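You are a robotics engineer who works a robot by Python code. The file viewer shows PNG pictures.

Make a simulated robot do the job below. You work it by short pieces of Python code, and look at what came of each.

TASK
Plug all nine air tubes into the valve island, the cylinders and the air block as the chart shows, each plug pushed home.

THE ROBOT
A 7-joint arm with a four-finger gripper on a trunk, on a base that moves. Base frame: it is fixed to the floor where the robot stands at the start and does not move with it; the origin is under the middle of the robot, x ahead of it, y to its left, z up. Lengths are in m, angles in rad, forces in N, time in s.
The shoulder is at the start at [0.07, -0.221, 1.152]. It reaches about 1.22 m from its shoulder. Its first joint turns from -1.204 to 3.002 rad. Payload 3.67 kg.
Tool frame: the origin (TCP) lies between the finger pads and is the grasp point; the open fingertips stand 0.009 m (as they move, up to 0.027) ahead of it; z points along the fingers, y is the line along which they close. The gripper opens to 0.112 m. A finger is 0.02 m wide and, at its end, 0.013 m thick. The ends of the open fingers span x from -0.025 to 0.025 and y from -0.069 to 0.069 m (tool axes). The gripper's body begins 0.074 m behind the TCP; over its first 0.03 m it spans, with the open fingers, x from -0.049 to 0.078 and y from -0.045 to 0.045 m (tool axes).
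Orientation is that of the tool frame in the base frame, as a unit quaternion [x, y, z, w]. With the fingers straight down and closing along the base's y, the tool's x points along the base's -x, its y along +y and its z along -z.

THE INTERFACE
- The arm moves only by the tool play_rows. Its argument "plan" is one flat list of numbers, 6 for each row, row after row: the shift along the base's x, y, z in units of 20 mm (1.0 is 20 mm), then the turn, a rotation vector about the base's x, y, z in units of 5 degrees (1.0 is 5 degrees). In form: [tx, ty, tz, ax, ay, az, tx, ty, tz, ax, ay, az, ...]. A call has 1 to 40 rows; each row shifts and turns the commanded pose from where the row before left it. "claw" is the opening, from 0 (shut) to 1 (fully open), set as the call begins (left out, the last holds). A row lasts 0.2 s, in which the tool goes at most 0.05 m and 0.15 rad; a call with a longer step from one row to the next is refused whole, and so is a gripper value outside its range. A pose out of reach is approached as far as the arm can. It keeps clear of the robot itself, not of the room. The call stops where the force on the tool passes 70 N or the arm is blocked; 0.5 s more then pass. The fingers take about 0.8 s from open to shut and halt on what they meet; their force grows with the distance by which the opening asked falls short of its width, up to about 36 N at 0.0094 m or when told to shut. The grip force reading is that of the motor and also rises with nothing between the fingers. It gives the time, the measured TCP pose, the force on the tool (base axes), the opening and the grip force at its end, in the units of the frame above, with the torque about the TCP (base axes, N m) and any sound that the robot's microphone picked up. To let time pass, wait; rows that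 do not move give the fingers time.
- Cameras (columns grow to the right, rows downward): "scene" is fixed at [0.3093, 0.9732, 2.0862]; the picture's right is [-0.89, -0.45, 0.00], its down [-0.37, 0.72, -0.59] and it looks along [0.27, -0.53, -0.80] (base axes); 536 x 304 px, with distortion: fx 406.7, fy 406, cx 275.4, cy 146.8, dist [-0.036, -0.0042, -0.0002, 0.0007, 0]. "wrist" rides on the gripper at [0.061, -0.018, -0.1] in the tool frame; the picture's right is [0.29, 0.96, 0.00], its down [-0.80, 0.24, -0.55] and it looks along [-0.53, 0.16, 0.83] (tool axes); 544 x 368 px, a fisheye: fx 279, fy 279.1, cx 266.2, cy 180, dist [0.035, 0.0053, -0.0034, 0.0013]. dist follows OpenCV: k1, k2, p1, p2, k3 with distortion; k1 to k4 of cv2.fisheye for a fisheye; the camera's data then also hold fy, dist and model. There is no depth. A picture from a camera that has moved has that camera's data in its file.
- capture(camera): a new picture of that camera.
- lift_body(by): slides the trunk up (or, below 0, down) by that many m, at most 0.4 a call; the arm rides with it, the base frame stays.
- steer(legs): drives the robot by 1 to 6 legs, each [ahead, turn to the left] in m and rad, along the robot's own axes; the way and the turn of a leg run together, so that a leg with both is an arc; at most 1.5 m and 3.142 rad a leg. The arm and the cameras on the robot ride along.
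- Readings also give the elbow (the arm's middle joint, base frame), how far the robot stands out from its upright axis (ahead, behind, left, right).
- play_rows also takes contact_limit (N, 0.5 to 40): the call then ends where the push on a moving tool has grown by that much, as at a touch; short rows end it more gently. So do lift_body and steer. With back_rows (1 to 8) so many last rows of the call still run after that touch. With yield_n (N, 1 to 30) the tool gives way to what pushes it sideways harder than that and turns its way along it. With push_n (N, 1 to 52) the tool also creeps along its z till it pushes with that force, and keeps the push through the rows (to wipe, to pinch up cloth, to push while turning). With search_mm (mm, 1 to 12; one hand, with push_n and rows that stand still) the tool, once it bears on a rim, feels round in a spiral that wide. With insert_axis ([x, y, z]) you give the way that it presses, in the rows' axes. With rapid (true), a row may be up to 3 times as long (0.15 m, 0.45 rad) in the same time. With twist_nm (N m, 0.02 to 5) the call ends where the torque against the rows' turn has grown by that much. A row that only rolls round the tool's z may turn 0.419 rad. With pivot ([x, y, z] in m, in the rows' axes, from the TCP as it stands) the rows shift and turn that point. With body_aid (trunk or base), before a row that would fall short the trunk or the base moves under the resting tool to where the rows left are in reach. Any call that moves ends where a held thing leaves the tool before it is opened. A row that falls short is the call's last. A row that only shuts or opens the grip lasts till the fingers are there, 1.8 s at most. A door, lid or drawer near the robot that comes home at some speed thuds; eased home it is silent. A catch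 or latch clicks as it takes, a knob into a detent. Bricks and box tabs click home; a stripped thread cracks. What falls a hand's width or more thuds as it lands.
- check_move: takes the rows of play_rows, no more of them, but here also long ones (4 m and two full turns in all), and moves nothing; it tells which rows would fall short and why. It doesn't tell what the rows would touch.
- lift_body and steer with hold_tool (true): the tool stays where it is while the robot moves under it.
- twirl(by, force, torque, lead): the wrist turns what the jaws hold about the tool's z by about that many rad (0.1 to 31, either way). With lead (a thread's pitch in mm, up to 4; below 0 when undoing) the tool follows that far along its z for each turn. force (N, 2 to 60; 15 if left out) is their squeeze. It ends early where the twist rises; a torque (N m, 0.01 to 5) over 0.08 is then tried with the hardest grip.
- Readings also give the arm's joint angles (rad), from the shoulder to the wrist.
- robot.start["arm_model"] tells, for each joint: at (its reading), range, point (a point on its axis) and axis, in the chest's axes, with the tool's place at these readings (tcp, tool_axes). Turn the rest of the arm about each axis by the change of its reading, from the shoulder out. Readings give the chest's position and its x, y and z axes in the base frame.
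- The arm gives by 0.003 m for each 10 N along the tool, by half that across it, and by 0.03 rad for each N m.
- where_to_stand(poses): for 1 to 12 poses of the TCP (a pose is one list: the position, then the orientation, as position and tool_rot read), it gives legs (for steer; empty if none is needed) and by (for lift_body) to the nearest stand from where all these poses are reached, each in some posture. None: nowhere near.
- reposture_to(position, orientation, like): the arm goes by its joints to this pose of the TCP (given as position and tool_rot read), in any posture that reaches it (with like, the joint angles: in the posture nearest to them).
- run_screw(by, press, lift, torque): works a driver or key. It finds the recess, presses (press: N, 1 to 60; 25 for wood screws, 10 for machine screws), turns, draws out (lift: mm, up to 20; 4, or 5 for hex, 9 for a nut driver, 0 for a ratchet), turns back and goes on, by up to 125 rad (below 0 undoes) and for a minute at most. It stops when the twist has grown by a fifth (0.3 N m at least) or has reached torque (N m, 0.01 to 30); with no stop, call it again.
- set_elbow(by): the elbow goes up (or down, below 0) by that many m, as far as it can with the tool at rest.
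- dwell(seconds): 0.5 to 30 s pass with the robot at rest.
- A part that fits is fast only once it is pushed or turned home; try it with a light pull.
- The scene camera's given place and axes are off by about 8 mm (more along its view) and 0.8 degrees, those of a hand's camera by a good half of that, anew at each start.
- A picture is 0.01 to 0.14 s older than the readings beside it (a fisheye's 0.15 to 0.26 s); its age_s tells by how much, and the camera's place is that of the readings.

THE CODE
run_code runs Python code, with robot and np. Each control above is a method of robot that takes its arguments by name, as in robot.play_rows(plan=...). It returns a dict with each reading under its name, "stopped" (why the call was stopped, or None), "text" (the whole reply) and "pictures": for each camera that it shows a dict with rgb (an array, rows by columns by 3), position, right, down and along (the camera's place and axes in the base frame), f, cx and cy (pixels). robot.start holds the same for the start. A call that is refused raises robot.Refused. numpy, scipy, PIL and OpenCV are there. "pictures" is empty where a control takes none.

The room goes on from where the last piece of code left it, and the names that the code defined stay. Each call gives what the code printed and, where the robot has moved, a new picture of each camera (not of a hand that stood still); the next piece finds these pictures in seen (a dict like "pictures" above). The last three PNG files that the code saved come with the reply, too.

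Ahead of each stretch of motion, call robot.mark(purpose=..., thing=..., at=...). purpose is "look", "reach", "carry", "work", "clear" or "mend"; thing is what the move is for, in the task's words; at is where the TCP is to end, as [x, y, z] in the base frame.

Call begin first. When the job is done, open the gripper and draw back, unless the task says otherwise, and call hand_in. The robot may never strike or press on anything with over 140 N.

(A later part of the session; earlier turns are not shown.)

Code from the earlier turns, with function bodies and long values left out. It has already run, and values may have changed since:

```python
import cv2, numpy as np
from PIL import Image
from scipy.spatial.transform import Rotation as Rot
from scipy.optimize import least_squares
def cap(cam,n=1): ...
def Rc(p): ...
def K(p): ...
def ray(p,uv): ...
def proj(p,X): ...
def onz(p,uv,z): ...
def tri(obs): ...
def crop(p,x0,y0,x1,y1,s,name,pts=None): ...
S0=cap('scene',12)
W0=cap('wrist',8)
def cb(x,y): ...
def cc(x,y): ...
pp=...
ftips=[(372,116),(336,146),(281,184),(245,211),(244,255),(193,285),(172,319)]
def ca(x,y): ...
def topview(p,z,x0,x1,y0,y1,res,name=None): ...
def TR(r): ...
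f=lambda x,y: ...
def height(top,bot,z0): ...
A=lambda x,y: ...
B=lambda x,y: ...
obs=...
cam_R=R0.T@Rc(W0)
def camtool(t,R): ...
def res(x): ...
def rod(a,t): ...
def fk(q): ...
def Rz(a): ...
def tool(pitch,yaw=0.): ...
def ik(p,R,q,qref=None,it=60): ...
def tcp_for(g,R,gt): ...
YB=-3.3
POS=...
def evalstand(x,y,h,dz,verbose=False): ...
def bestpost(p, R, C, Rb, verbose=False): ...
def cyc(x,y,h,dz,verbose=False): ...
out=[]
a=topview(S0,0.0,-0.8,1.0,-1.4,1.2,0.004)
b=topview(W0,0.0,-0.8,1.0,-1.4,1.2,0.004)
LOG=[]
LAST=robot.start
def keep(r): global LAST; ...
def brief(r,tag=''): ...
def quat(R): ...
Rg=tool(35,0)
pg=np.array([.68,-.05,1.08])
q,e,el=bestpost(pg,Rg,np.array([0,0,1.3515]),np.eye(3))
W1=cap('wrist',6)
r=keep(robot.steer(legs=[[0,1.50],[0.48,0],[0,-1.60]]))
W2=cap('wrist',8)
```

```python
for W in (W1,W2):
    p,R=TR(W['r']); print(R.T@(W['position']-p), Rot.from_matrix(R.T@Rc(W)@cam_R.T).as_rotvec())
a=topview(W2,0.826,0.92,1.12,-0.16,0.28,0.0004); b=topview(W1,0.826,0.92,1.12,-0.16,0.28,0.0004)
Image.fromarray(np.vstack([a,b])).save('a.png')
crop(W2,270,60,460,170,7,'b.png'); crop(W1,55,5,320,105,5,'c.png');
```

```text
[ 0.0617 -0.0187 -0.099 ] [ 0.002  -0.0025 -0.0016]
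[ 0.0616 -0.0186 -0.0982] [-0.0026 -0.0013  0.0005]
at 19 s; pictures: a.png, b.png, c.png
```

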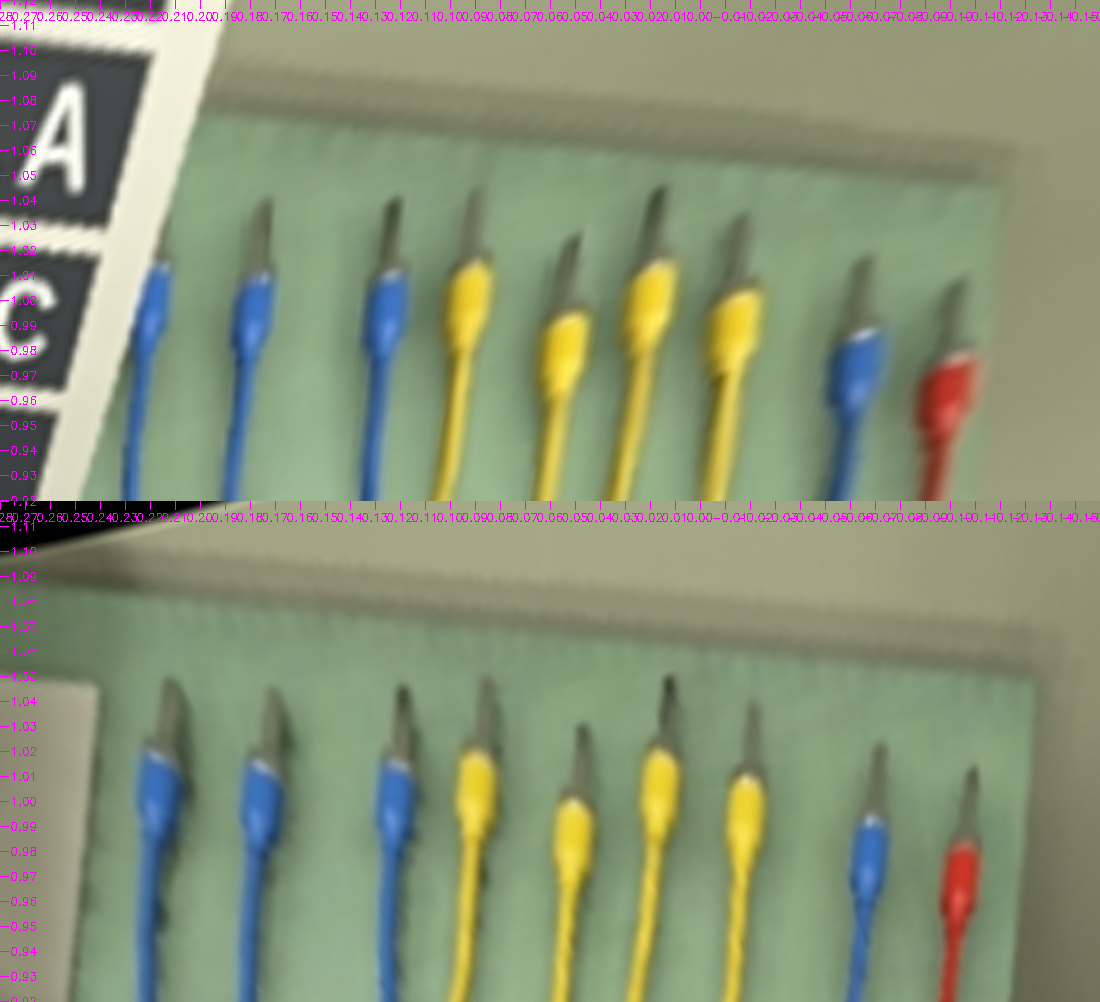

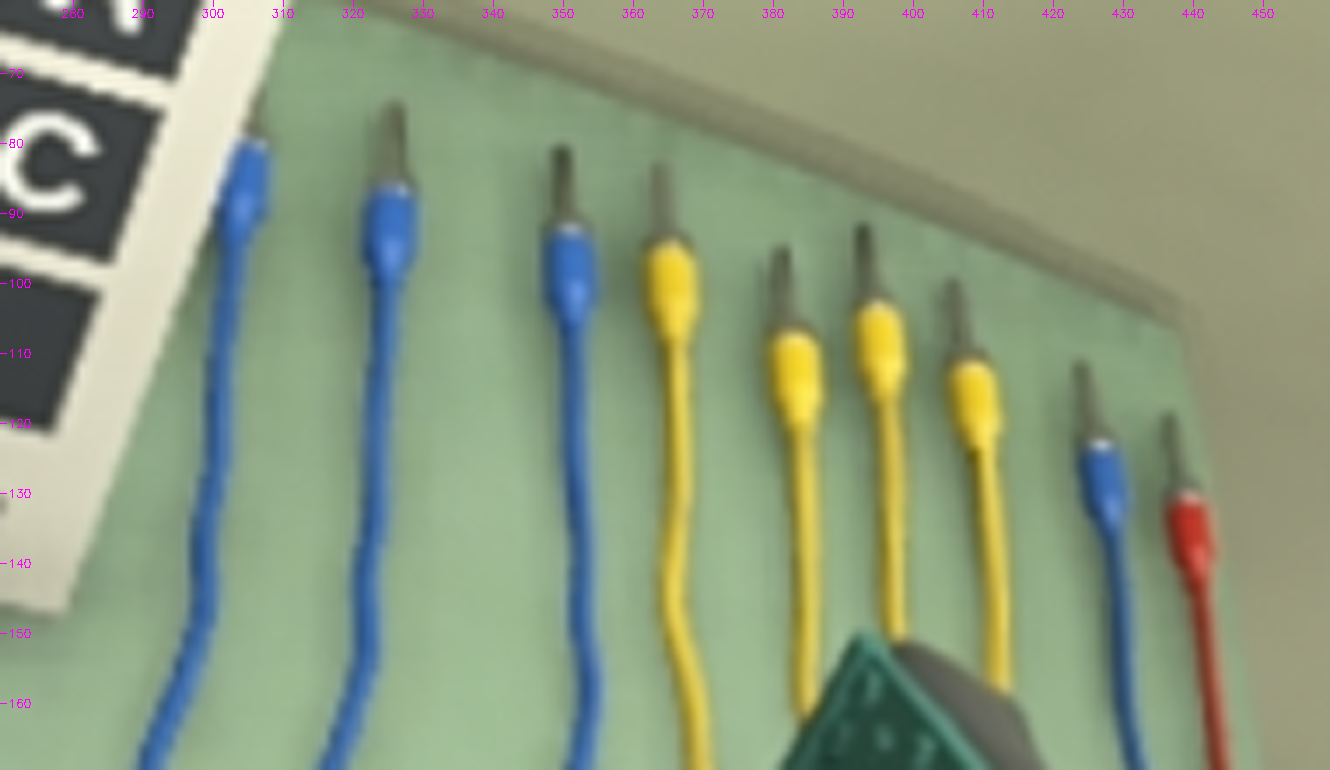

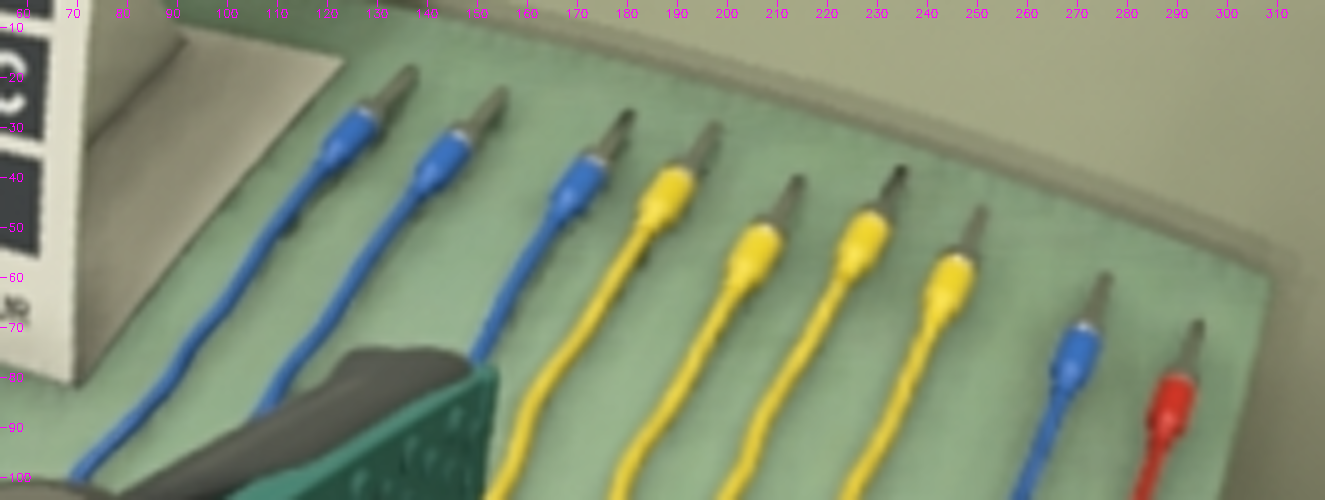

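```python
def img(p): return p['f32'] if 'f32' in p else p['rgb'].astype(float)
def patch(p,c,half,res,z=None):
    s=np.arange(-half,half+res/2,res); X,Y=np.meshgrid(s,s,indexing='ij')
    P=np.c_[c[0]+X.ravel(),c[1]+Y.ravel(),np.full(X.size,c[2])]
    uv=proj(p,P).reshape(X.shape+(2,)).astype(np.float32)
    return cv2.remap(img(p).astype(np.float32),uv[...,0],uv[...,1],cv2.INTER_LINEAR),X,Y
def cscore(im,col):
    r,g,b=im[...,0],im[...,1],im[...,2]
    if col=='b': return b-(r+g)/2
    if col=='y': return (r+g)/2-b
    return r-(g+b)/2
def ringc(p,uv,z,col):
    c=onz(p,uv,z)[0]
    for it in range(4):
        im,X,Y=patch(p,c,0.016,0.0003); s=cscore(im,col); rr=np.hypot(X,Y)
        hi=np.median(s[(rr>.006)&(rr<.008)]); lo=np.median(s[(rr>.0145)&(rr<.016)])
        w=np.clip(((s-lo)/(hi-lo)-.2)/.6,0,1); w[rr<.007]=1; w[rr>.0155]=0
        c=c+np.array([(w*X).sum(),(w*Y).sum(),0])/w.sum()
    return proj(p,c)[0],np.sqrt(w.sum()/np.pi)*.0003
colof=lambda k:'r' if k in('IN','AIR') else k[-1]
isv=lambda k:k=='IN' or k[0].isdigit()
PICS={'S0':S0,'W0':W0,'W1':W1,'W2':W2}; OBS=[]
for k,v in pp.items():
    uv,rad=ringc(S0,cb(*v),.889 if isv(k) else .873,colof(k)); OBS.append(('S0',k,uv,.25))
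w2=lambda x,y:np.array([x/2.5-.5,y/2.5-.5])
for k,v in {'IN':(57,369),'3b':(390,445),'3y':(472,462),'4b':(553,479),'4y':(636,496),'Ab':(45,654),'Ay':(108,677)}.items():
    uv,rad=ringc(W2,w2(*v),.889 if isv(k) else .873,colof(k)); OBS.append(('W2',k,uv,.3)); print(k,uv-w2(*v),rad)
OBS+=[('W0','Dy',cc(793,636),.4),('W0','Db',cc(870,657),.4),('W0','Cy',cc(945,680),.6),('W0','screw',cc(811,451),.6),('S0','screw',cb(708,801),.4),
('W0','n9',cc(755,338),.7),('S0','n9',cb(814,792),.6),('W0','n8',cc(661,303),.7),('S0','n8',cb(848,735),.6),('W0','n1',cc(124,104),1),('S0','n1',cb(1051,417),.6),
('W0','corner',cc(81,47),1),('S0','corner',cb(1091,402),.7)]
f2=lambda x,y:np.array([270+x/7-.5,60+y/7-.5]); f1=lambda x,y:np.array([55+x/5-.5,5+y/5-.5])
for i,v in zip(range(8,0,-1),[(394,106),(561,150),(660,166),(781,250),(863,229),(952,284),(1081,365),(1169,417)]): OBS.append(('W2','f%d'%i,f2(*v),.5))
for i,v in zip(range(9,0,-1),[(413,69),(504,92),(629,113),(716,126),(799,178),(901,169),(982,209),(1106,275),(1198,323)]): OBS.append(('W1','f%d'%i,f1(*v),.5))
for i,v in zip(range(1,8),ftips): OBS.append(('S0','f%d'%i,cb(v[0]+2,v[1]+1),.6))
OBS+=[('S0','chartR',ca(1031,548),.5),('W1','chartR',f1(74,386),.6),('W2','chartR',f2(66,613),.6)]
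PADOBS=obs
def corr(name,p,xw,xs,dp=None):
    d=dict(p); R=Rc(p)
    x=xs if p['model']!='fisheye' else xw
    d['position']=p['position']+R@x[:3]; R=R@Rot.from_rotvec(x[3:6]).as_matrix()
    if dp is not None: d['position']=d['position']+dp[:3]; R=Rot.from_rotvec(dp[3:]).as_matrix()@R
    d['right'],d['down'],d['along']=R.T; return d
CAMT=np.array([.0615,-.0185,-.0993]); CAMR=cam_R.copy()
XP={}
def bundle(extra=None,verbose=True):
    global XW,XS,DP
    names=sorted({o[1] for o in OBS}); wp=[n for n in PICS if PICS[n]['model']=='fisheye']
    X0=[]
    for n in names:
        if n not in XP:
            o=[o for o in OBS if o[1]==n][0]; XP[n]=onz(PICS[o[0]],o[2],(.889 if isv(n) else .873) if n in pp else .826)[0]
        X0.append(XP[n])
    idx={n:i for i,n in enumerate(names)}
    grp={pn:[o for o in OBS if o[0]==pn] for pn in PICS}
    def unpack(x): return x[:6],x[6:12],x[12:12+6*len(wp)].reshape(-1,6),x[12+6*len(wp):].reshape(-1,3)
    def res(x):
        xw,xs,dp,X=unpack(x); out=[]
        for pn,g in grp.items():
            if not g: continue
            c=corr(pn,PICS[pn],xw,xs,dp[wp.index(pn)] if pn in wp else None)
            out.append(((proj(c,X[[idx[o[1]] for o in g]])-np.array([o[2] for o in g]))/np.array([o[3] for o in g])[:,None]).ravel())
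        c=corr('',camtool(CAMT,CAMR),xw,xs)
        out.append(((proj(c,[o[0] for o in PADOBS])-np.array([o[1] for o in PADOBS]))/1.5).ravel())
        out+=[xw[:3]/.003,xw[3:]/.006,xs[:3]/.007,xs[3:]/.01,(dp[:,:3]/.0006).ravel(),(dp[:,3:]/.0015).ravel()]
        for grpn,sg in (([n for n in names if n in pp and isv(n)],.0001),([n for n in names if n in pp and not isv(n)],.0001),([n for n in names if n[0] in 'fn' and n[1:].isdigit()],.0007)):
            z=X[[idx[n] for n in grpn],2]; out.append((z-z.mean())/sg)
        # rows straight and parallel
        V=X[[idx[n] for n in pp if isv(n)]]; Cc=X[[idx[n] for n in pp if not isv(n)]]
        sl=(np.polyfit(V[:,1],V[:,0],1)[0]+np.polyfit(Cc[:,1],Cc[:,0],1)[0])/2
        for G in (V,Cc):
            e=G[:,0]-sl*G[:,1]; out.append((e-e.mean())/.0002)
        d=np.diff(V[1:,1]); out.append((d-d.mean())/.0002)
        d=np.diff(Cc[1:,1]); out.append((d[::2]-d[::2].mean())/.0002); out.append((d[1::2]-d[1::2].mean())/.0002)
        if extra: out.append(extra({n:X[i] for n,i in idx.items()}))
        return np.concatenate(out)
    o=least_squares(res,np.r_[np.zeros(12+6*len(wp)),np.ravel(X0)],x_scale=.001,loss='soft_l1',f_scale=2)
    XW,XS,dp,X=unpack(o.x); DP=dict(zip(wp,dp))
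    for n,i in idx.items(): XP[n]=X[i]
    cov=np.linalg.inv(o.jac.T@o.jac); sd=np.sqrt(np.diag(cov)); sX=unpack(sd)[3]
    print('cost',2*o.cost,len(o.fun),'XW',XW,sd[:6],'XS',XS)
    if verbose:
        for n,i in idx.items(): print(n,X[i],(sX[i]*1000).round(1))
        for k,v in DP.items(): print(k,v)
    for ob in OBS:
        e=proj(corr('',PICS[ob[0]],XW,XS,DP.get(ob[0])),XP[ob[1]])[0]-ob[2]
        if np.abs(e).max()>2.5*ob[3]: print('outlier',ob[0],ob[1],e)
bundle()
```

```text
IN [ 0.0974 -0.2394] 0.011212687
3b [ 0.2143 -0.1483] 0.010669608
3y [-0.0226  0.0314] 0.010902792
4b [0.4209 0.0774] 0.01067987
4y [ 0.0518 -0.0572] 0.0109995715
Ab [0.2863 0.2804] 0.010462124
Ay [0.203  0.2474] 0.010451239
cost 21.833868111116644 238 XW [ 0.0006  0.0027 -0.0026  0.0027  0.0017 -0.01  ] [0.0005 0.0005 0.0006 0.0029 0.0024 0.0027] XS [-0.0017  0.0003  0.     -0.0086  0.0036  0.0226]
1b [0.7799 0.5661 0.8977] [1.4 1.3 1.6]
1y [0.777  0.5294 0.8977] [1.3 1.2 1.6]
2b [0.774  0.4926 0.8977] [1.2 1.  1.6]
2y [0.7711 0.4559 0.8977] [1.2 0.9 1.6]
3b [0.7682 0.4192 0.8977] [1.1 0.8 1.6]
3y [0.7652 0.3825 0.8977] [1.1 0.7 1.6]
4b [0.7623 0.3458 0.8977] [1.1 0.7 1.6]
4y [0.7593 0.3091 0.8977] [1.1 0.7 1.6]
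AIR [0.6547 0.6235 0.8776] [1.3 1.6 1.7]
Ab [0.6509 0.5767 0.8776] [1.2 1.2 1.7]
Ay [0.6479 0.5398 0.8776] [1.1 1.1 1.7]
Bb [0.645  0.503  0.8776] [1.  1.  1.7]
By [0.6421 0.4662 0.8776] [1.  0.9 1.7]
Cb [0.6391 0.4294 0.8776] [0.9 0.9 1.7]
Cy [0.6362 0.3925 0.8776] [0.9 0.8 1.7]
Db [0.6332 0.3558 0.8776] [0.8 0.9 1.7]
Dy [0.6303 0.3189 0.8776] [0.8 0.9 1.7]
IN [0.7826 0.5993 0.8977] [1.5 1.5 1.6]
chartR [0.8673 0.2619 0.8238] [1.6 1.3 2.1]
corner [ 0.4565 -0.0867  0.8159] [3.9 7.8 7.8]
f1 [ 1.0128 -0.1084  0.8251] [2.3 1.9 1.7]
f2 [ 1.0223 -0.071   0.8251] [2.2 1.8 1.7]
f3 [ 1.038  -0.0199  0.8251] [2.2 1.8 1.7]
f4 [1.0479 0.0139 0.8252] [2.2 1.8 1.7]
f5 [1.0284 0.0486 0.8251] [2.1 1.7 1.7]
f6 [1.047  0.0875 0.825 ] [2.1 1.7 1.7]
f7 [1.0426 0.1211 0.825 ] [2.1 1.7 1.7]
f8 [1.0416 0.173  0.8248] [2.1 1.7 1.7]
f9 [1.0444 0.2135 0.825 ] [2.6 2.3 1.7]
n1 [ 0.4753 -0.0534  0.825 ] [2.3 3.  1.7]
n8 [0.503  0.2299 0.825 ] [1.9 1.5 1.7]
n9 [0.5076 0.2733 0.825 ] [1.9 1.5 1.7]
screw [0.5614 0.3072 0.8262] [1.8 1.4 2.8]
W0 [-0.      0.0001 -0.0001  0.0002  0.0005  0.0005]
W1 [ 0.      0.      0.      0.0005 -0.0001 -0.0005]
W2 [-0.     -0.0002  0.0001 -0.0004  0.0002  0.0007]
at 19 s; pictures: none, as the robot has not moved
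```

```python
from scipy.interpolate import CubicSpline, PchipInterpolator
from scipy.spatial.transform import Slerp, RotationSpline
YB=-4.6; ZT=0.8185
EB=Rz(np.radians(YB))
def C_(p,name=None): return corr('',p,XW,XS,DP.get(name))
def now(): return TR(LAST)
def mkpath(wps,start=None,v=.04,w=.13,ease=3):
    p0,R0=start if start is not None else now()
    P=np.array([p0]+[np.array(x[0],float) for x in wps]); Rs=Rot.from_matrix([R0]+[x[1] for x in wps])
    d=np.maximum(np.linalg.norm(np.diff(P,axis=0),axis=1)/v,(Rs[1:]*Rs[:-1].inv()).magnitude()/w)+1e-6
    s=np.r_[0,np.cumsum(d)]
    fp=PchipInterpolator(s,P) if len(P)>2 else (lambda t:np.array([np.interp(t,s,P[:,i]) for i in range(3)]).T)
    fr=Slerp(s,Rs)
    t=np.linspace(0,s[-1],600); t[-1]=s[-1]; PP=fp(t); RR=fr(t)
    dd=np.maximum(np.linalg.norm(np.diff(PP,axis=0),axis=1)/v,(RR[1:]*RR[:-1].inv()).magnitude()/w); L=np.r_[0,np.cumsum(dd)]
    n=1
    while True:
        k=np.arange(n); sp=np.minimum(1,np.minimum(k+1,n-k)/ease)
        if sp.sum()>=L[-1]: break
        n+=1
    u=np.interp(np.cumsum(sp)/sp.sum()*L[-1],L,t); u[-1]=s[-1]
    return np.vstack([p0,fp(u)]),Rot.concatenate([Rs[0],fr(np.clip(u,0,s[-1]))])
def rows(path):
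    P,R=path
    return [float(x) for x in np.c_[np.diff(P,axis=0)/.02,np.degrees((R[1:]*R[:-1].inv()).as_rotvec())/5].ravel()]
ZTIP=0.026
def box(x,y,z,n=4): return np.array(np.meshgrid(np.linspace(*x,n),np.linspace(*y,n),np.linspace(*z,n))).reshape(3,-1).T
def handpts(op=.03):
    sph=np.random.RandomState(0).randn(150,3); sph=sph/np.linalg.norm(sph,axis=1,keepdims=True)*.05+[0,0,-.2215]
    return {'tips':box((-.025,.025),(-op/2-.013,op/2+.013),(0,ZTIP),6),'links':box((-.028,.028),(-op/2-.024,op/2+.024),(-.074,-.015)),
      'body':box((-.033,.033),(-.045,.045),(-.17,-.074)),'box':box((-.049,-.03),(-.03,.03),(-.13,-.074)),'cam':box((.04,.082),(-.04,.01),(-.135,-.085)),'wrist':sph}
def sdbox(P,lo,hi):
    q=np.maximum(np.array(lo)-P,P-np.array(hi)); return np.linalg.norm(np.maximum(q,0),axis=1)+np.minimum(q.max(1),0)
def envd(P):
    B=P@EB; v0=XP['IN']@EB; v1=XP['4y']@EB; c0=XP['AIR']@EB; c1=XP['Dy']@EB; ch=XP['chartR']@EB
    d={'table':sdbox(B,(c0[0]-.15,-.06,0),(1.07,1.6,ZT)),'wall':1.075-B[:,0],
      'valve':sdbox(B,(v0[0]-.04,v1[1]-.015,ZT),(v0[0]+.02,v0[1]+.02,v0[2])),'sol':sdbox(B,(v0[0],v1[1]-.015,ZT),(v0[0]+.04,v0[1]-.02,v0[2]-.012)),
      'cyl':sdbox(B,(c0[0]-.04,c1[1]-.016,ZT),(c0[0]+.021,c0[1]+.022,c0[2]))}
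    a=np.radians(32); Q=B-ch; Q=np.c_[Q[:,0]*np.sin(a)+Q[:,2]*np.cos(a),Q[:,1],-Q[:,0]*np.cos(a)+Q[:,2]*np.sin(a)]
    d['chart']=sdbox(Q,(0,0,-.004),(.285,.385,0))
    return d
def clear(path,op=.03,thr=.02):
    P,R=path; best={}
    H=handpts(op)
    for i in range(len(P)):
        for fr in ((0,.5) if i<len(P)-1 else (0,)):
            p=P[i] if fr==0 else (P[i]+P[i+1])/2; Rm=R[i].as_matrix() if fr==0 else R[i:i+2].mean().as_matrix()
            for hn,h in H.items():
                for en,d in envd(p+h@Rm.T).items():
                    m=d.min()
                    if m<best.get((hn,en),(9,))[0]: best[(hn,en)]=(round(float(m),4),i)
    print('rows',len(P)-1,{k:v for k,v in best.items() if v[0]<thr})
def chk(path):
    r=robot.check_move(plan=rows(path)); print(r['text'])
def go(path,claw=None,**kw):
    pl=rows(path)
    for i in range(0,len(pl),240):
        if claw is not None and i==0: r=robot.play_rows(plan=pl[i:i+240],claw=claw,**kw)
        else: r=robot.play_rows(plan=pl[i:i+240],**kw)
        keep(r)
        if r['stopped']: break
    p,R=now(); brief(r); print('    err mm',((p-path[0][-1])*1000).round(1),'mrad',((Rot.from_matrix(R)*path[1][-1].inv()).as_rotvec()*1000).round(0))
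    return r
def dirv(yaw): return np.array([np.cos(np.radians(yaw)),np.sin(np.radians(yaw)),0])
Rg=tool(30,12)
Cg=XP['f9']-dirv(YB)*(.031+.018); Cg[2]=ZT+.001
pg=tcp_for(Cg,Rg,(-.025,0,ZTIP)); print(Cg,pg)
pre=pg-Rg[:,2]*.045+[0,-.003,.012]
path=mkpath([((.80,.205,.99),tool(33,8)),(pre,Rg)]); clear(path); chk(path)
clear(mkpath([(pg,Rg)],start=(pre,Rg),v=.01))
```

```text
[0.9956 0.2174 0.8195] [0.9858 0.2153 0.8542]
rows 12 {('tips', 'chart'): (0.0184, 9), ('links', 'chart'): (0.0139, 11)}
every row is in reach
rows 8 {('tips', 'table'): (0.001, 8), ('links', 'table'): (0.0189, 8), ('links', 'chart'): (0.0139, 8), ('body', 'chart'): (0.0074, 8), ('cam', 'chart'): (0.0121, 8)}
at 19 s; pictures: scene, wrist
```

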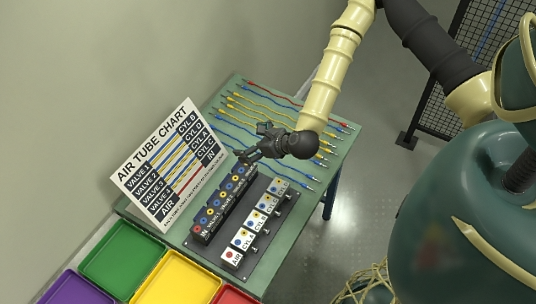

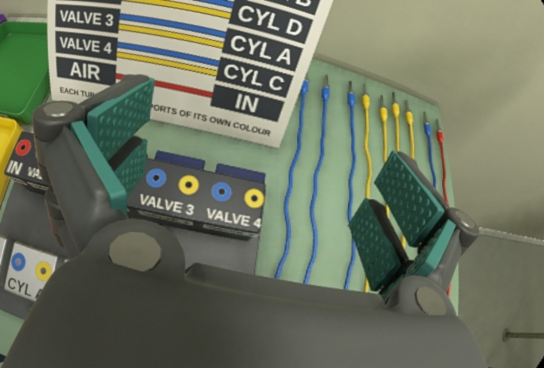

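```python
robot.mark(purpose='reach',thing='far plug of the first blue air tube',at=[float(v) for v in pg])
path=mkpath([((.84,.19,.965),tool(32,11))]); clear(path,op=.06)
r=go(path,claw=0.27)
W3=cap('wrist',8); W3['r']=r; PICS['W3']=W3
p,R=now(); print(R.T@(W3['position']-p))
crop(W3,0,0,544,368,2.5,'a.png');
```

```text
rows 8 {}
 t 21.1 p [0.8407, 0.1897, 0.9661] F [0.3, 0.6, -0.3] T [0.03, -0.02, -0.02] op 0.0303 gf 0.1 q [ 1.71  0.78  0.81  1.92 -0.04  0.68  1.94] stop None
    ["joints allow a turn about the tool's z of: [2.443, -6.283]"]
    err mm [ 0.7 -0.3  1.1] mrad [-3. -3. -4.]
[ 0.0625 -0.0191 -0.0985]
at 21 s; pictures: scene, wrist, a.png
```

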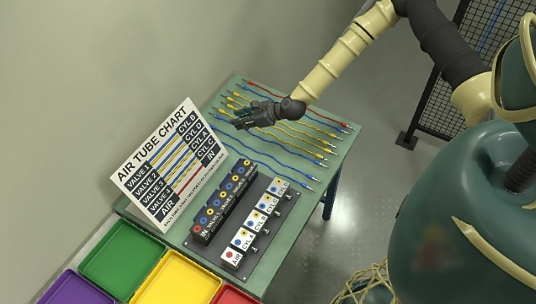

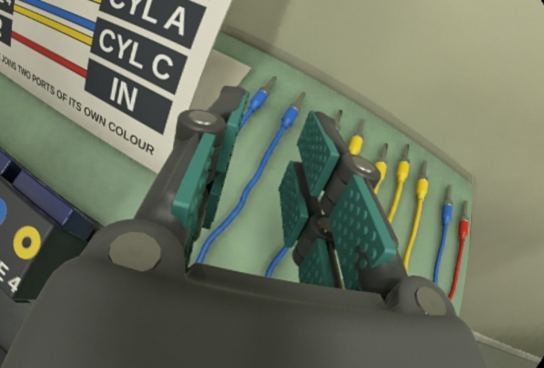

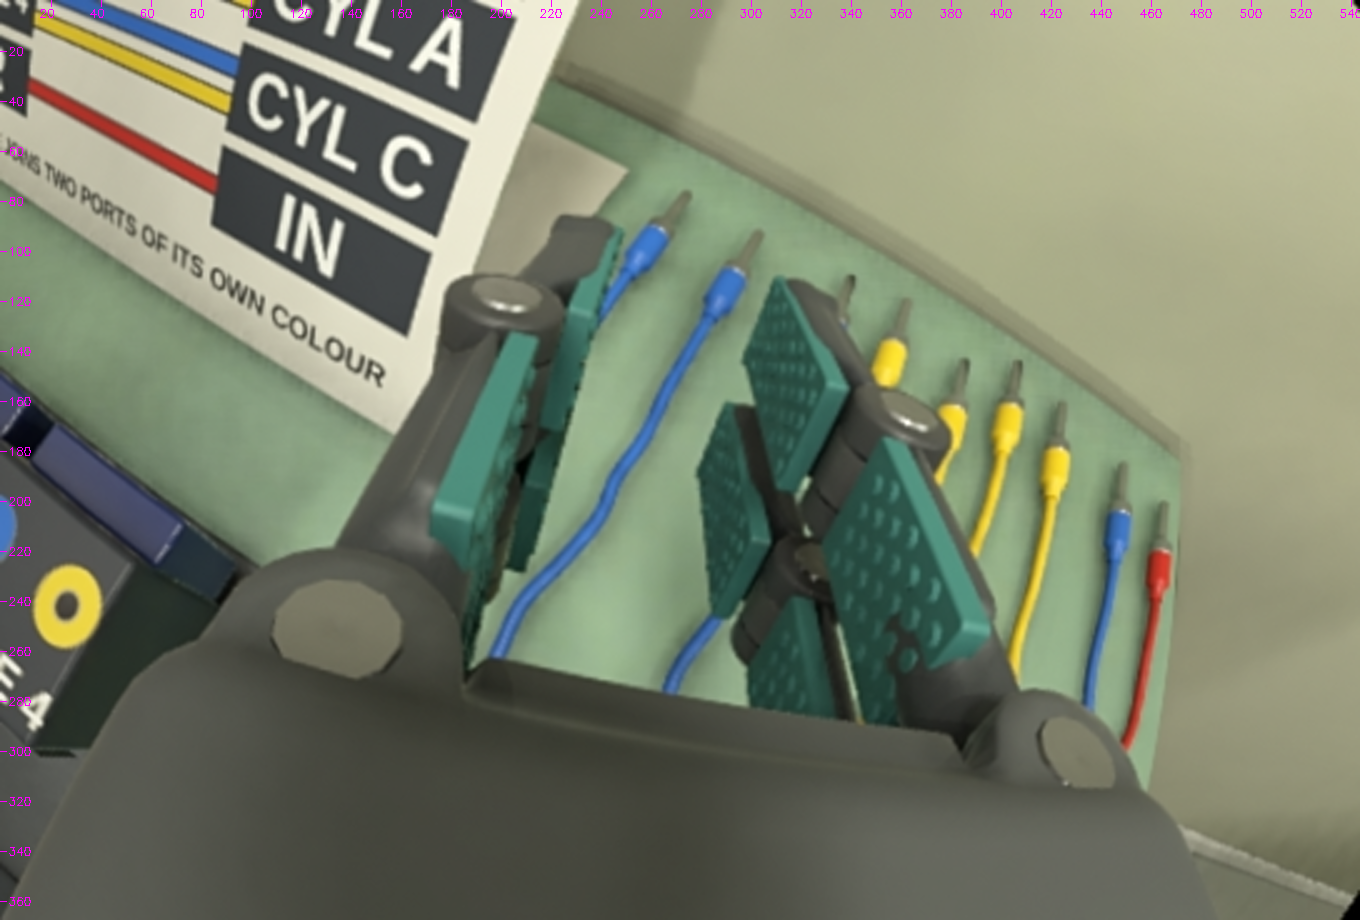

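```python
crop(W3,205,65,345,255,7,'a.png'); crop(W3,330,100,480,245,8,'b.png'); crop(W3,0,140,110,290,7,'c.png');
```

```text
at 21 s; pictures: a.png, b.png, c.png
```

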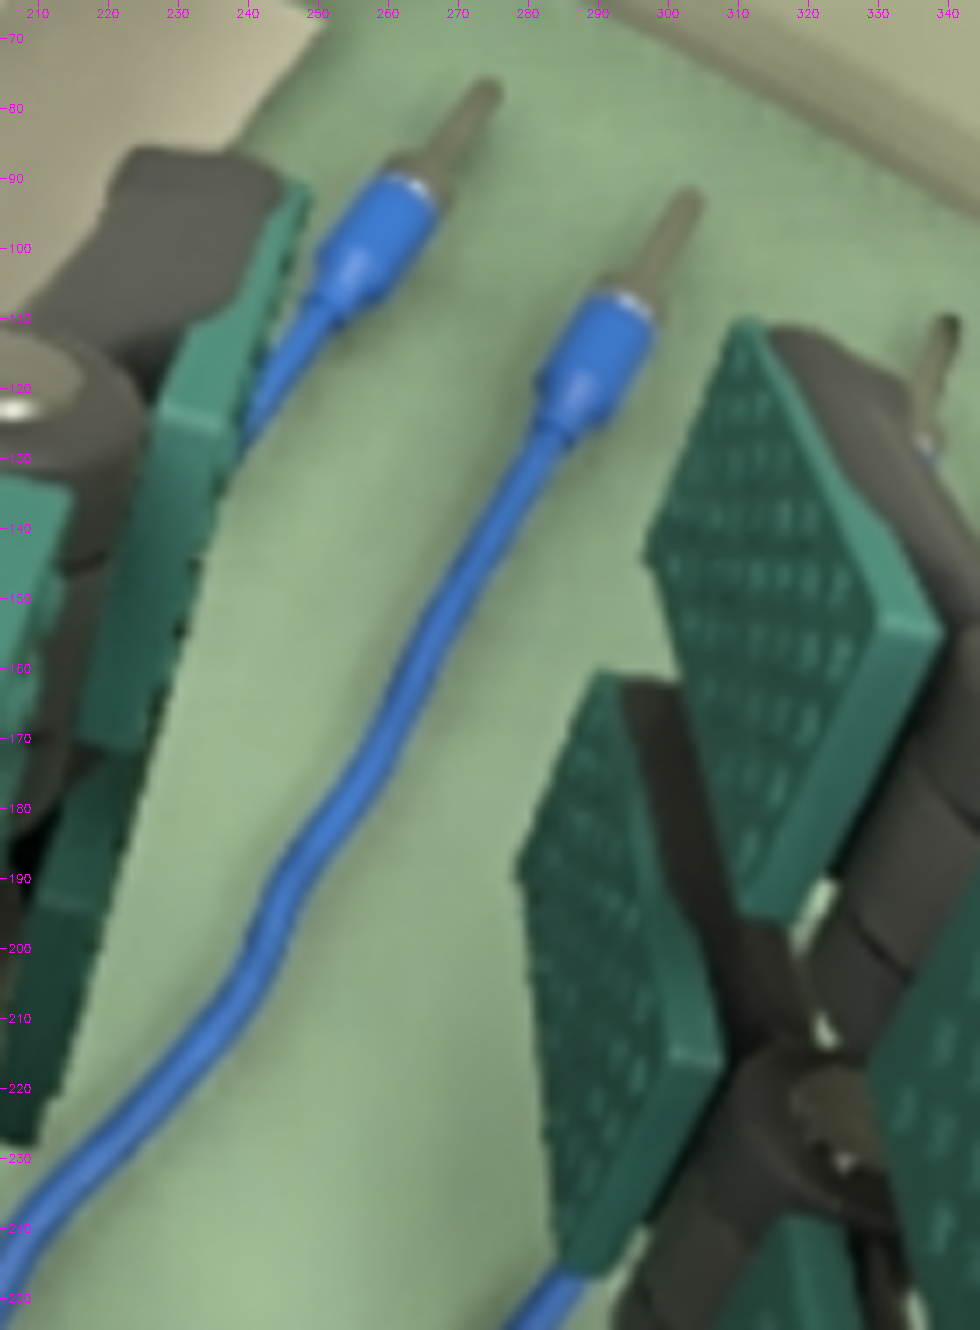

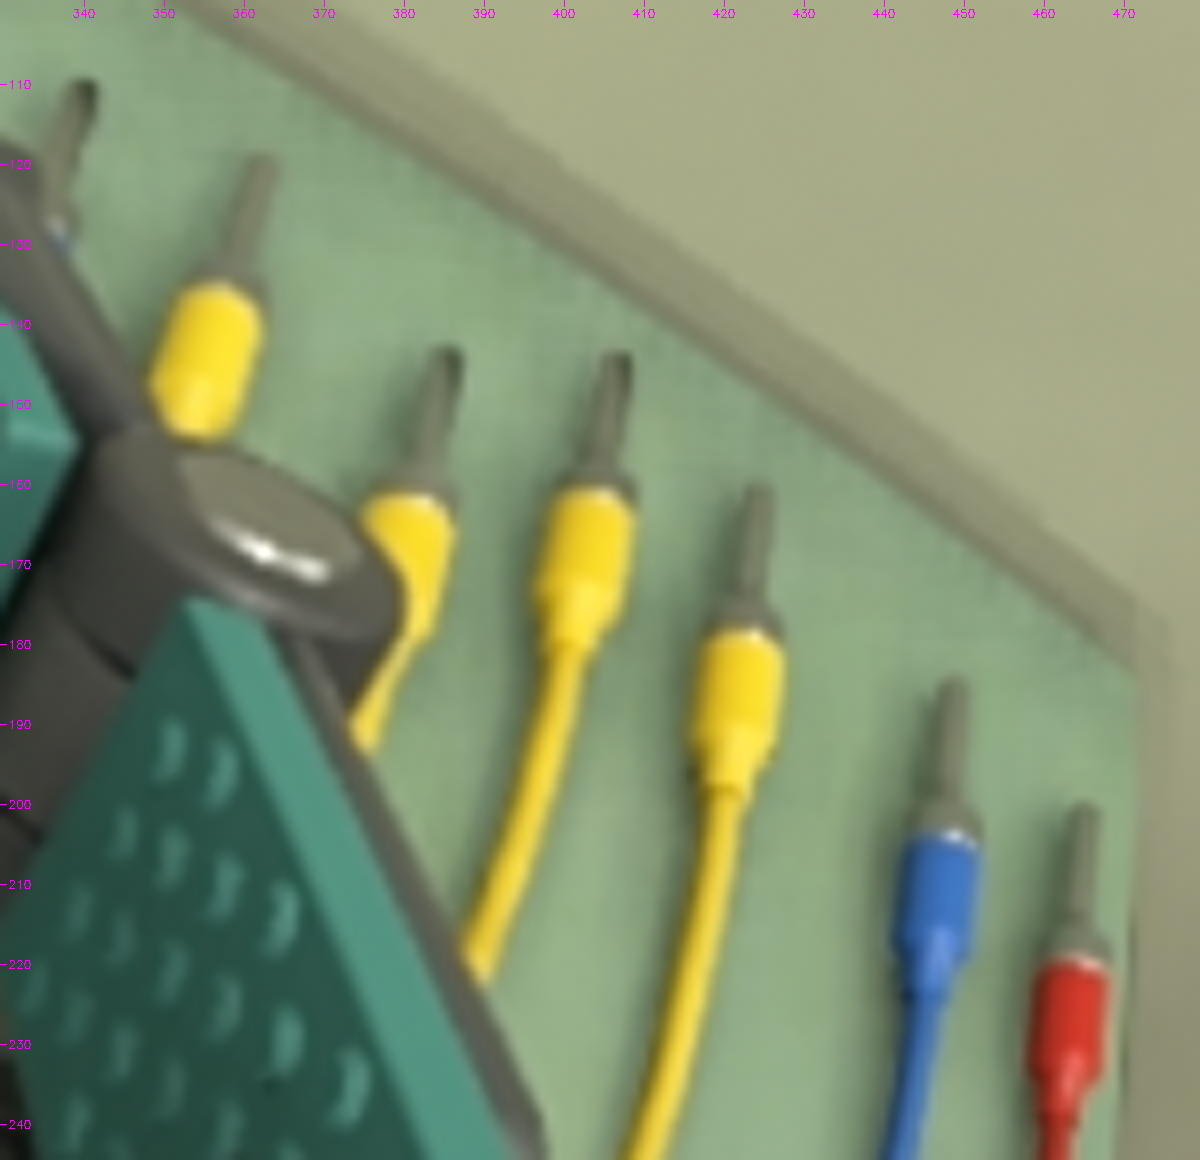

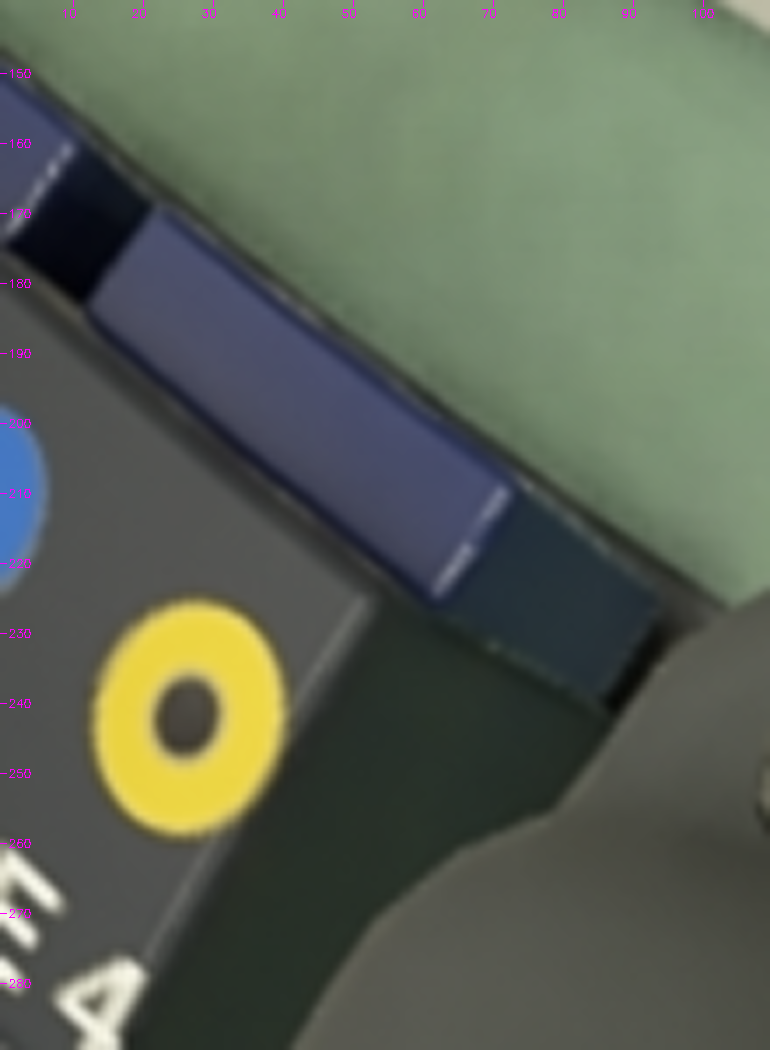

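```python
fa=lambda x,y:np.array([205+x/7-.5,65+y/7-.5]); fb=lambda x,y:np.array([330+x/8-.5,100+y/8-.5]); fc=lambda x,y:np.array([x/7-.5,140+y/7-.5])
# tip marks: centre of end face ~ 1.7px inside the outline
OBS+=[('W3','f9',fa(487,89),.7),('W3','f8',fa(690,198),.7)]
for i,v in zip(range(7,0,-1),[(85,90),(262,163),(447,357),(617,362),(759,493),(953,688),(1085,812)]): OBS.append(('W3','f%d'%i,fb(*v),.7))
OBS.append(('W3','4y',ringc(W3,fc(188,717),.898,'y')[0],.4))
OBS+=[('W3','sol',fc(511,480),.8),('W2','sol',w2(663,434),.8),('W3','vcorner',fc(378,592),.8),('W2','vcorner',w2(661,456),1.),('W3','chb',fa(330,8),1),('W1','chb',f1(346,59),.7)]
bundle(verbose=False)
for k in ['f9','f8','f1','4y','1b','Bb','sol','vcorner','chb','chartR']: print(k,XP[k])
print('sol rel',(XP['sol']-XP['4y'])@EB,'corner rel',(XP['vcorner']-XP['4y'])@EB)
ct=corr('',camtool(CAMT,CAMR),XW,XS)
for X,uv in [((.025,.01515),fa(733,322)),((.005,.01515),fa(640,555)),((-.005,.01515),fa(593,671)),((-.025,.01515),fa(514,875)),((.025,-.01515),fa(311,190))]:
    d=ray(ct,uv)[0]; P=ct['position']+d*(X[0]-ct['position'][0])/d[0]; print(X,P)
for X,uv in [((.025,),fa(880,625)),((.005,),fa(742,917)),((-.005,),fa(668,1058)),((-.025,),fa(558,1268))]:
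    d=ray(ct,uv)[0]; P=ct['position']+d*(X[0]-ct['position'][0])/d[0]; print('rear',X,P)
c3=C_(W3,'W3')
for n,v in dict(tipc=(690,198),colL=(607,272),colR=(662,300),sleeveL=(582,302),sleeveR=(655,336),rearL=(538,382),rearR=(612,418),relL=(533,418),relR=(580,440)).items(): print(n,(onz(c3,fa(*v),XP['f8'][2])[0]-XP['f8'])@EB*1000)
topview(c3,XP['f8'][2],0.95,1.06,0.06,0.26,0.0002,'a.png');
```

```text
cost 28.98503379426908 276 XW [ 0.0009  0.003  -0.0027  0.0047  0.0002 -0.0112] [0.0005 0.0005 0.0006 0.0025 0.0022 0.0024] XS [-0.0021 -0.0003 -0.0021 -0.0087  0.0035  0.021 ]
f9 [1.0452 0.2152 0.8258]
f8 [1.0421 0.1741 0.8257]
f1 [ 1.0137 -0.1076  0.826 ]
4y [0.7599 0.3094 0.8978]
1b [0.7801 0.5666 0.8978]
Bb [0.6452 0.5032 0.8774]
sol [0.796  0.2965 0.8872]
vcorner [0.78   0.2984 0.8962]
chb [1.0508 0.2484 0.8218]
chartR [0.8675 0.2626 0.8248]
sol rel [ 0.037  -0.0099 -0.0106] corner rel [ 0.0209 -0.0093 -0.0016]
(0.025, 0.01515) [0.025  0.0147 0.0243]
(0.005, 0.01515) [0.005  0.0154 0.0272]
(-0.005, 0.01515) [-0.005   0.0152  0.0265]
(-0.025, 0.01515) [-0.025   0.0156  0.0268]
(0.025, -0.01515) [ 0.025  -0.0154  0.025 ]
rear (0.025,) [ 0.025   0.0164 -0.0193]
rear (0.005,) [ 0.005   0.0174 -0.0171]
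rear (-0.005,) [-0.005   0.0168 -0.018 ]
rear (-0.025,) [-0.025   0.0173 -0.0163]
tipc [-0.0795  0.2146  0.    ]
colL [-26.2877   6.5513   0.    ]
colR [-25.7629  -4.0006   0.    ]
sleeveL [-35.2259   7.7092   0.    ]
sleeveR [-33.9203  -5.8286   0.    ]
rearL [-55.3314   7.466    0.    ]
rearR [-54.4084  -5.8906   0.    ]
relL [-62.4239   5.3074   0.    ]
relR [-61.7029  -2.9999   0.    ]
at 21 s; pictures: a.png
```

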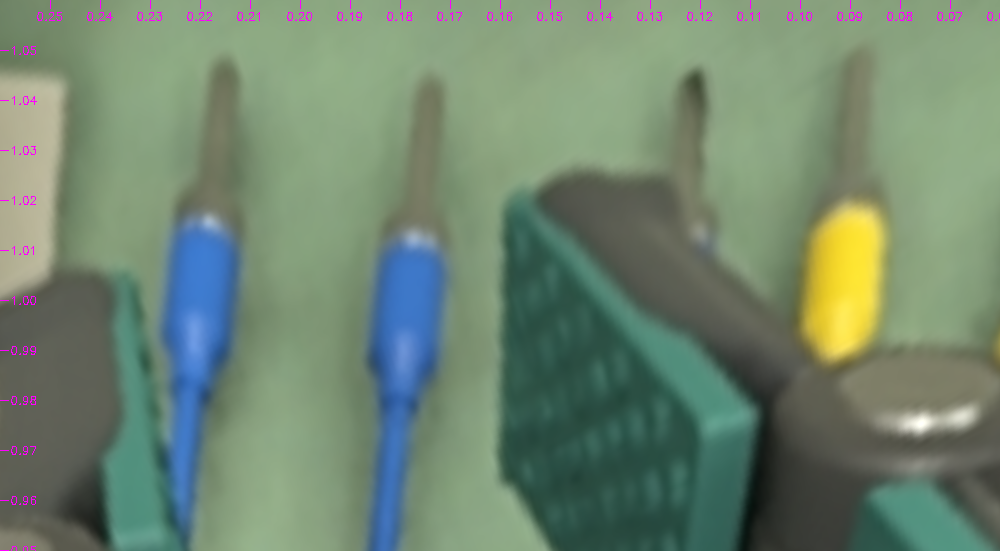

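```python
ZT=0.8188; ZTIP=0.0267
def fargrasp(tip,pyaw,yaw,back=.046,theta=30,clr=.001):
    R=tool(theta,yaw); g=np.array(tip)-dirv(pyaw)*(back+.003); Cg=g+dirv(yaw)*.003; Cg[2]=ZT+clr
    return tcp_for(Cg,R,(-.025,0,ZTIP)),R
pg,Rg=fargrasp(XP['f9'],-6,13); print(pg)
pre=pg+[0,0,.013]-dirv(13)*.006
path=mkpath([(pre-Rg[:,2]*.05+[0,-.004,.004],Rg),(pre,Rg)],v=.03); clear(path)
r=go(path)
W4=cap('wrist',8); W4['r']=r; PICS['W4']=W4
crop(W4,170,40,400,280,4.5,'a.png',proj(C_(W4),[XP['f9'],XP['f8'],XP['f7'],XP['f9']-dirv(-6)*.035,XP['f9']-dirv(-6)*.055]));
```

```text
[0.9891 0.2186 0.8548]
rows 8 {('tips', 'table'): (0.014, 8), ('links', 'chart'): (0.0118, 7), ('body', 'chart'): (0.0099, 8)}
 t 23.2 p [0.9843, 0.2155, 0.8674] F [-0.1, 0.5, -0.6] T [0.01, 0.03, -0.02] op 0.0303 gf 0.1 q [ 1.46  0.56  0.96  1.42 -0.18  0.46  2.06] stop None
    ["joints allow a turn about the tool's z of: [2.793, -6.283]"]
    err mm [ 1.1 -1.8 -0.4] mrad [ 3. -0.  4.]
at 23 s; pictures: scene, wrist, a.png
```

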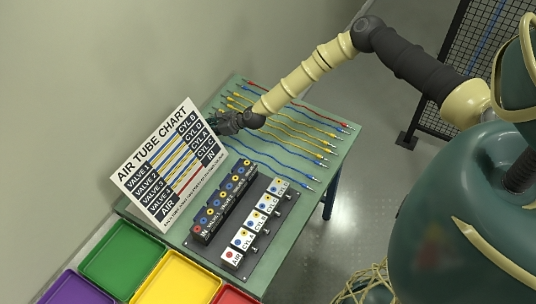

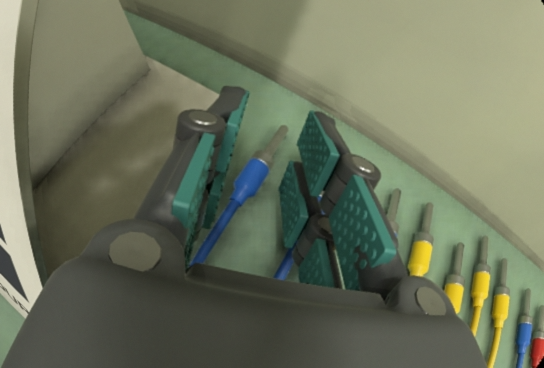

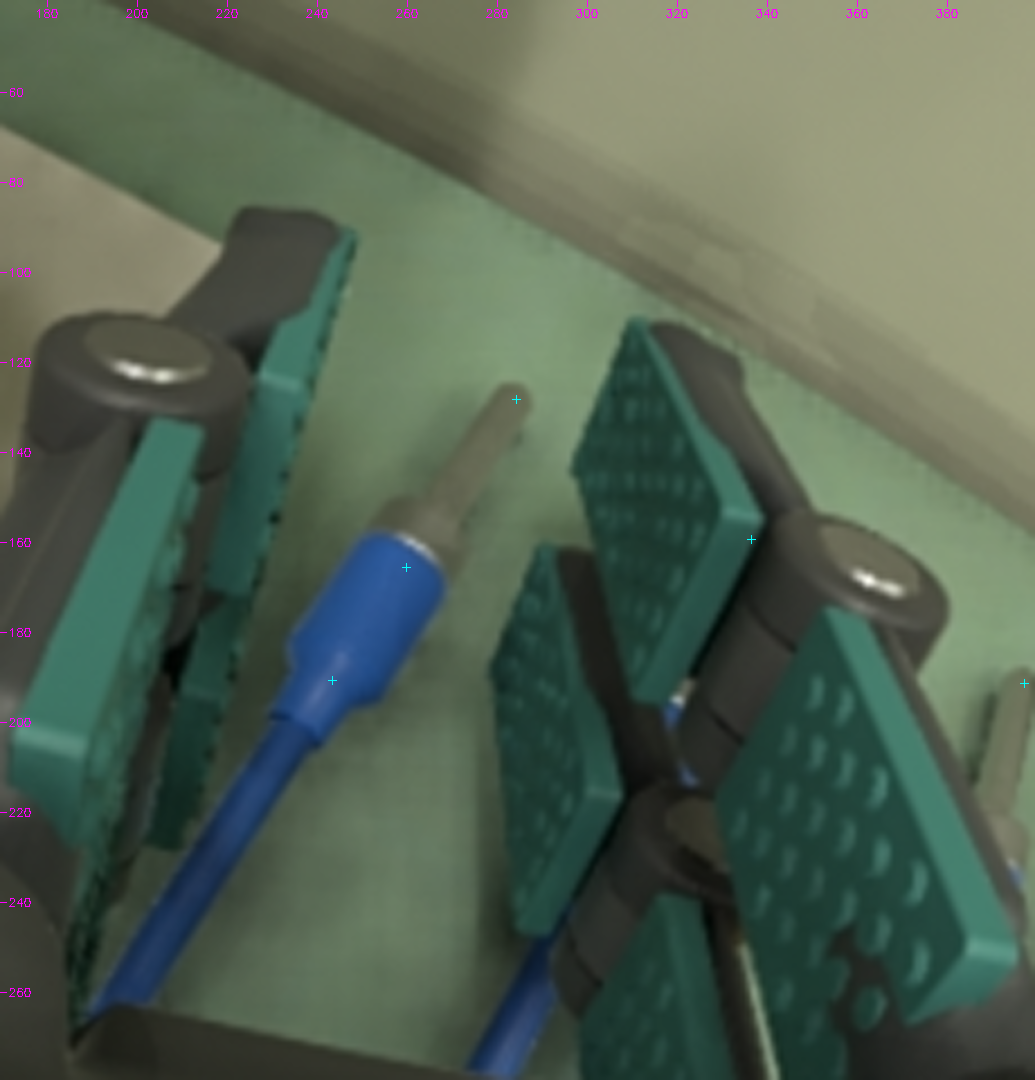

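```python
PLUG=[(0,.003),(.027,.003),(.027,.0063),(.035,.0063),(.035,.007),(.055,.007),(.055,.0047),(.063,.004)]
def drawplug(p,tip,a,x0,y0,x1,y1,s,name=None,extra=None):
    o=crop(p,x0,y0,x1,y1,s,None,extra); a=a/np.linalg.norm(a)
    u=np.cross(a,[.3,.5,.8]);u/=np.linalg.norm(u);v=np.cross(a,u); t=np.linspace(0,2*np.pi,24,endpoint=False)
    for d,rad in PLUG:
        for q in proj(p,tip-a*d+rad*(np.cos(t)[:,None]*u+np.sin(t)[:,None]*v)):
            cv2.circle(o,(int((q[0]-x0+.5)*s),int((q[1]-y0+.5)*s)),1,(255,60,60),-1)
    if name: Image.fromarray(o).save(name)
    return o
drawplug(C_(W4),XP['f9'],dirv(-6),215,110,300,215,10,'a.png');
crop(W4,380,180,544,368,6,'b.png',proj(C_(W4),[XP['f%d'%i] for i in range(1,8)]));
```

```text
at 23 s; pictures: a.png, b.png
```

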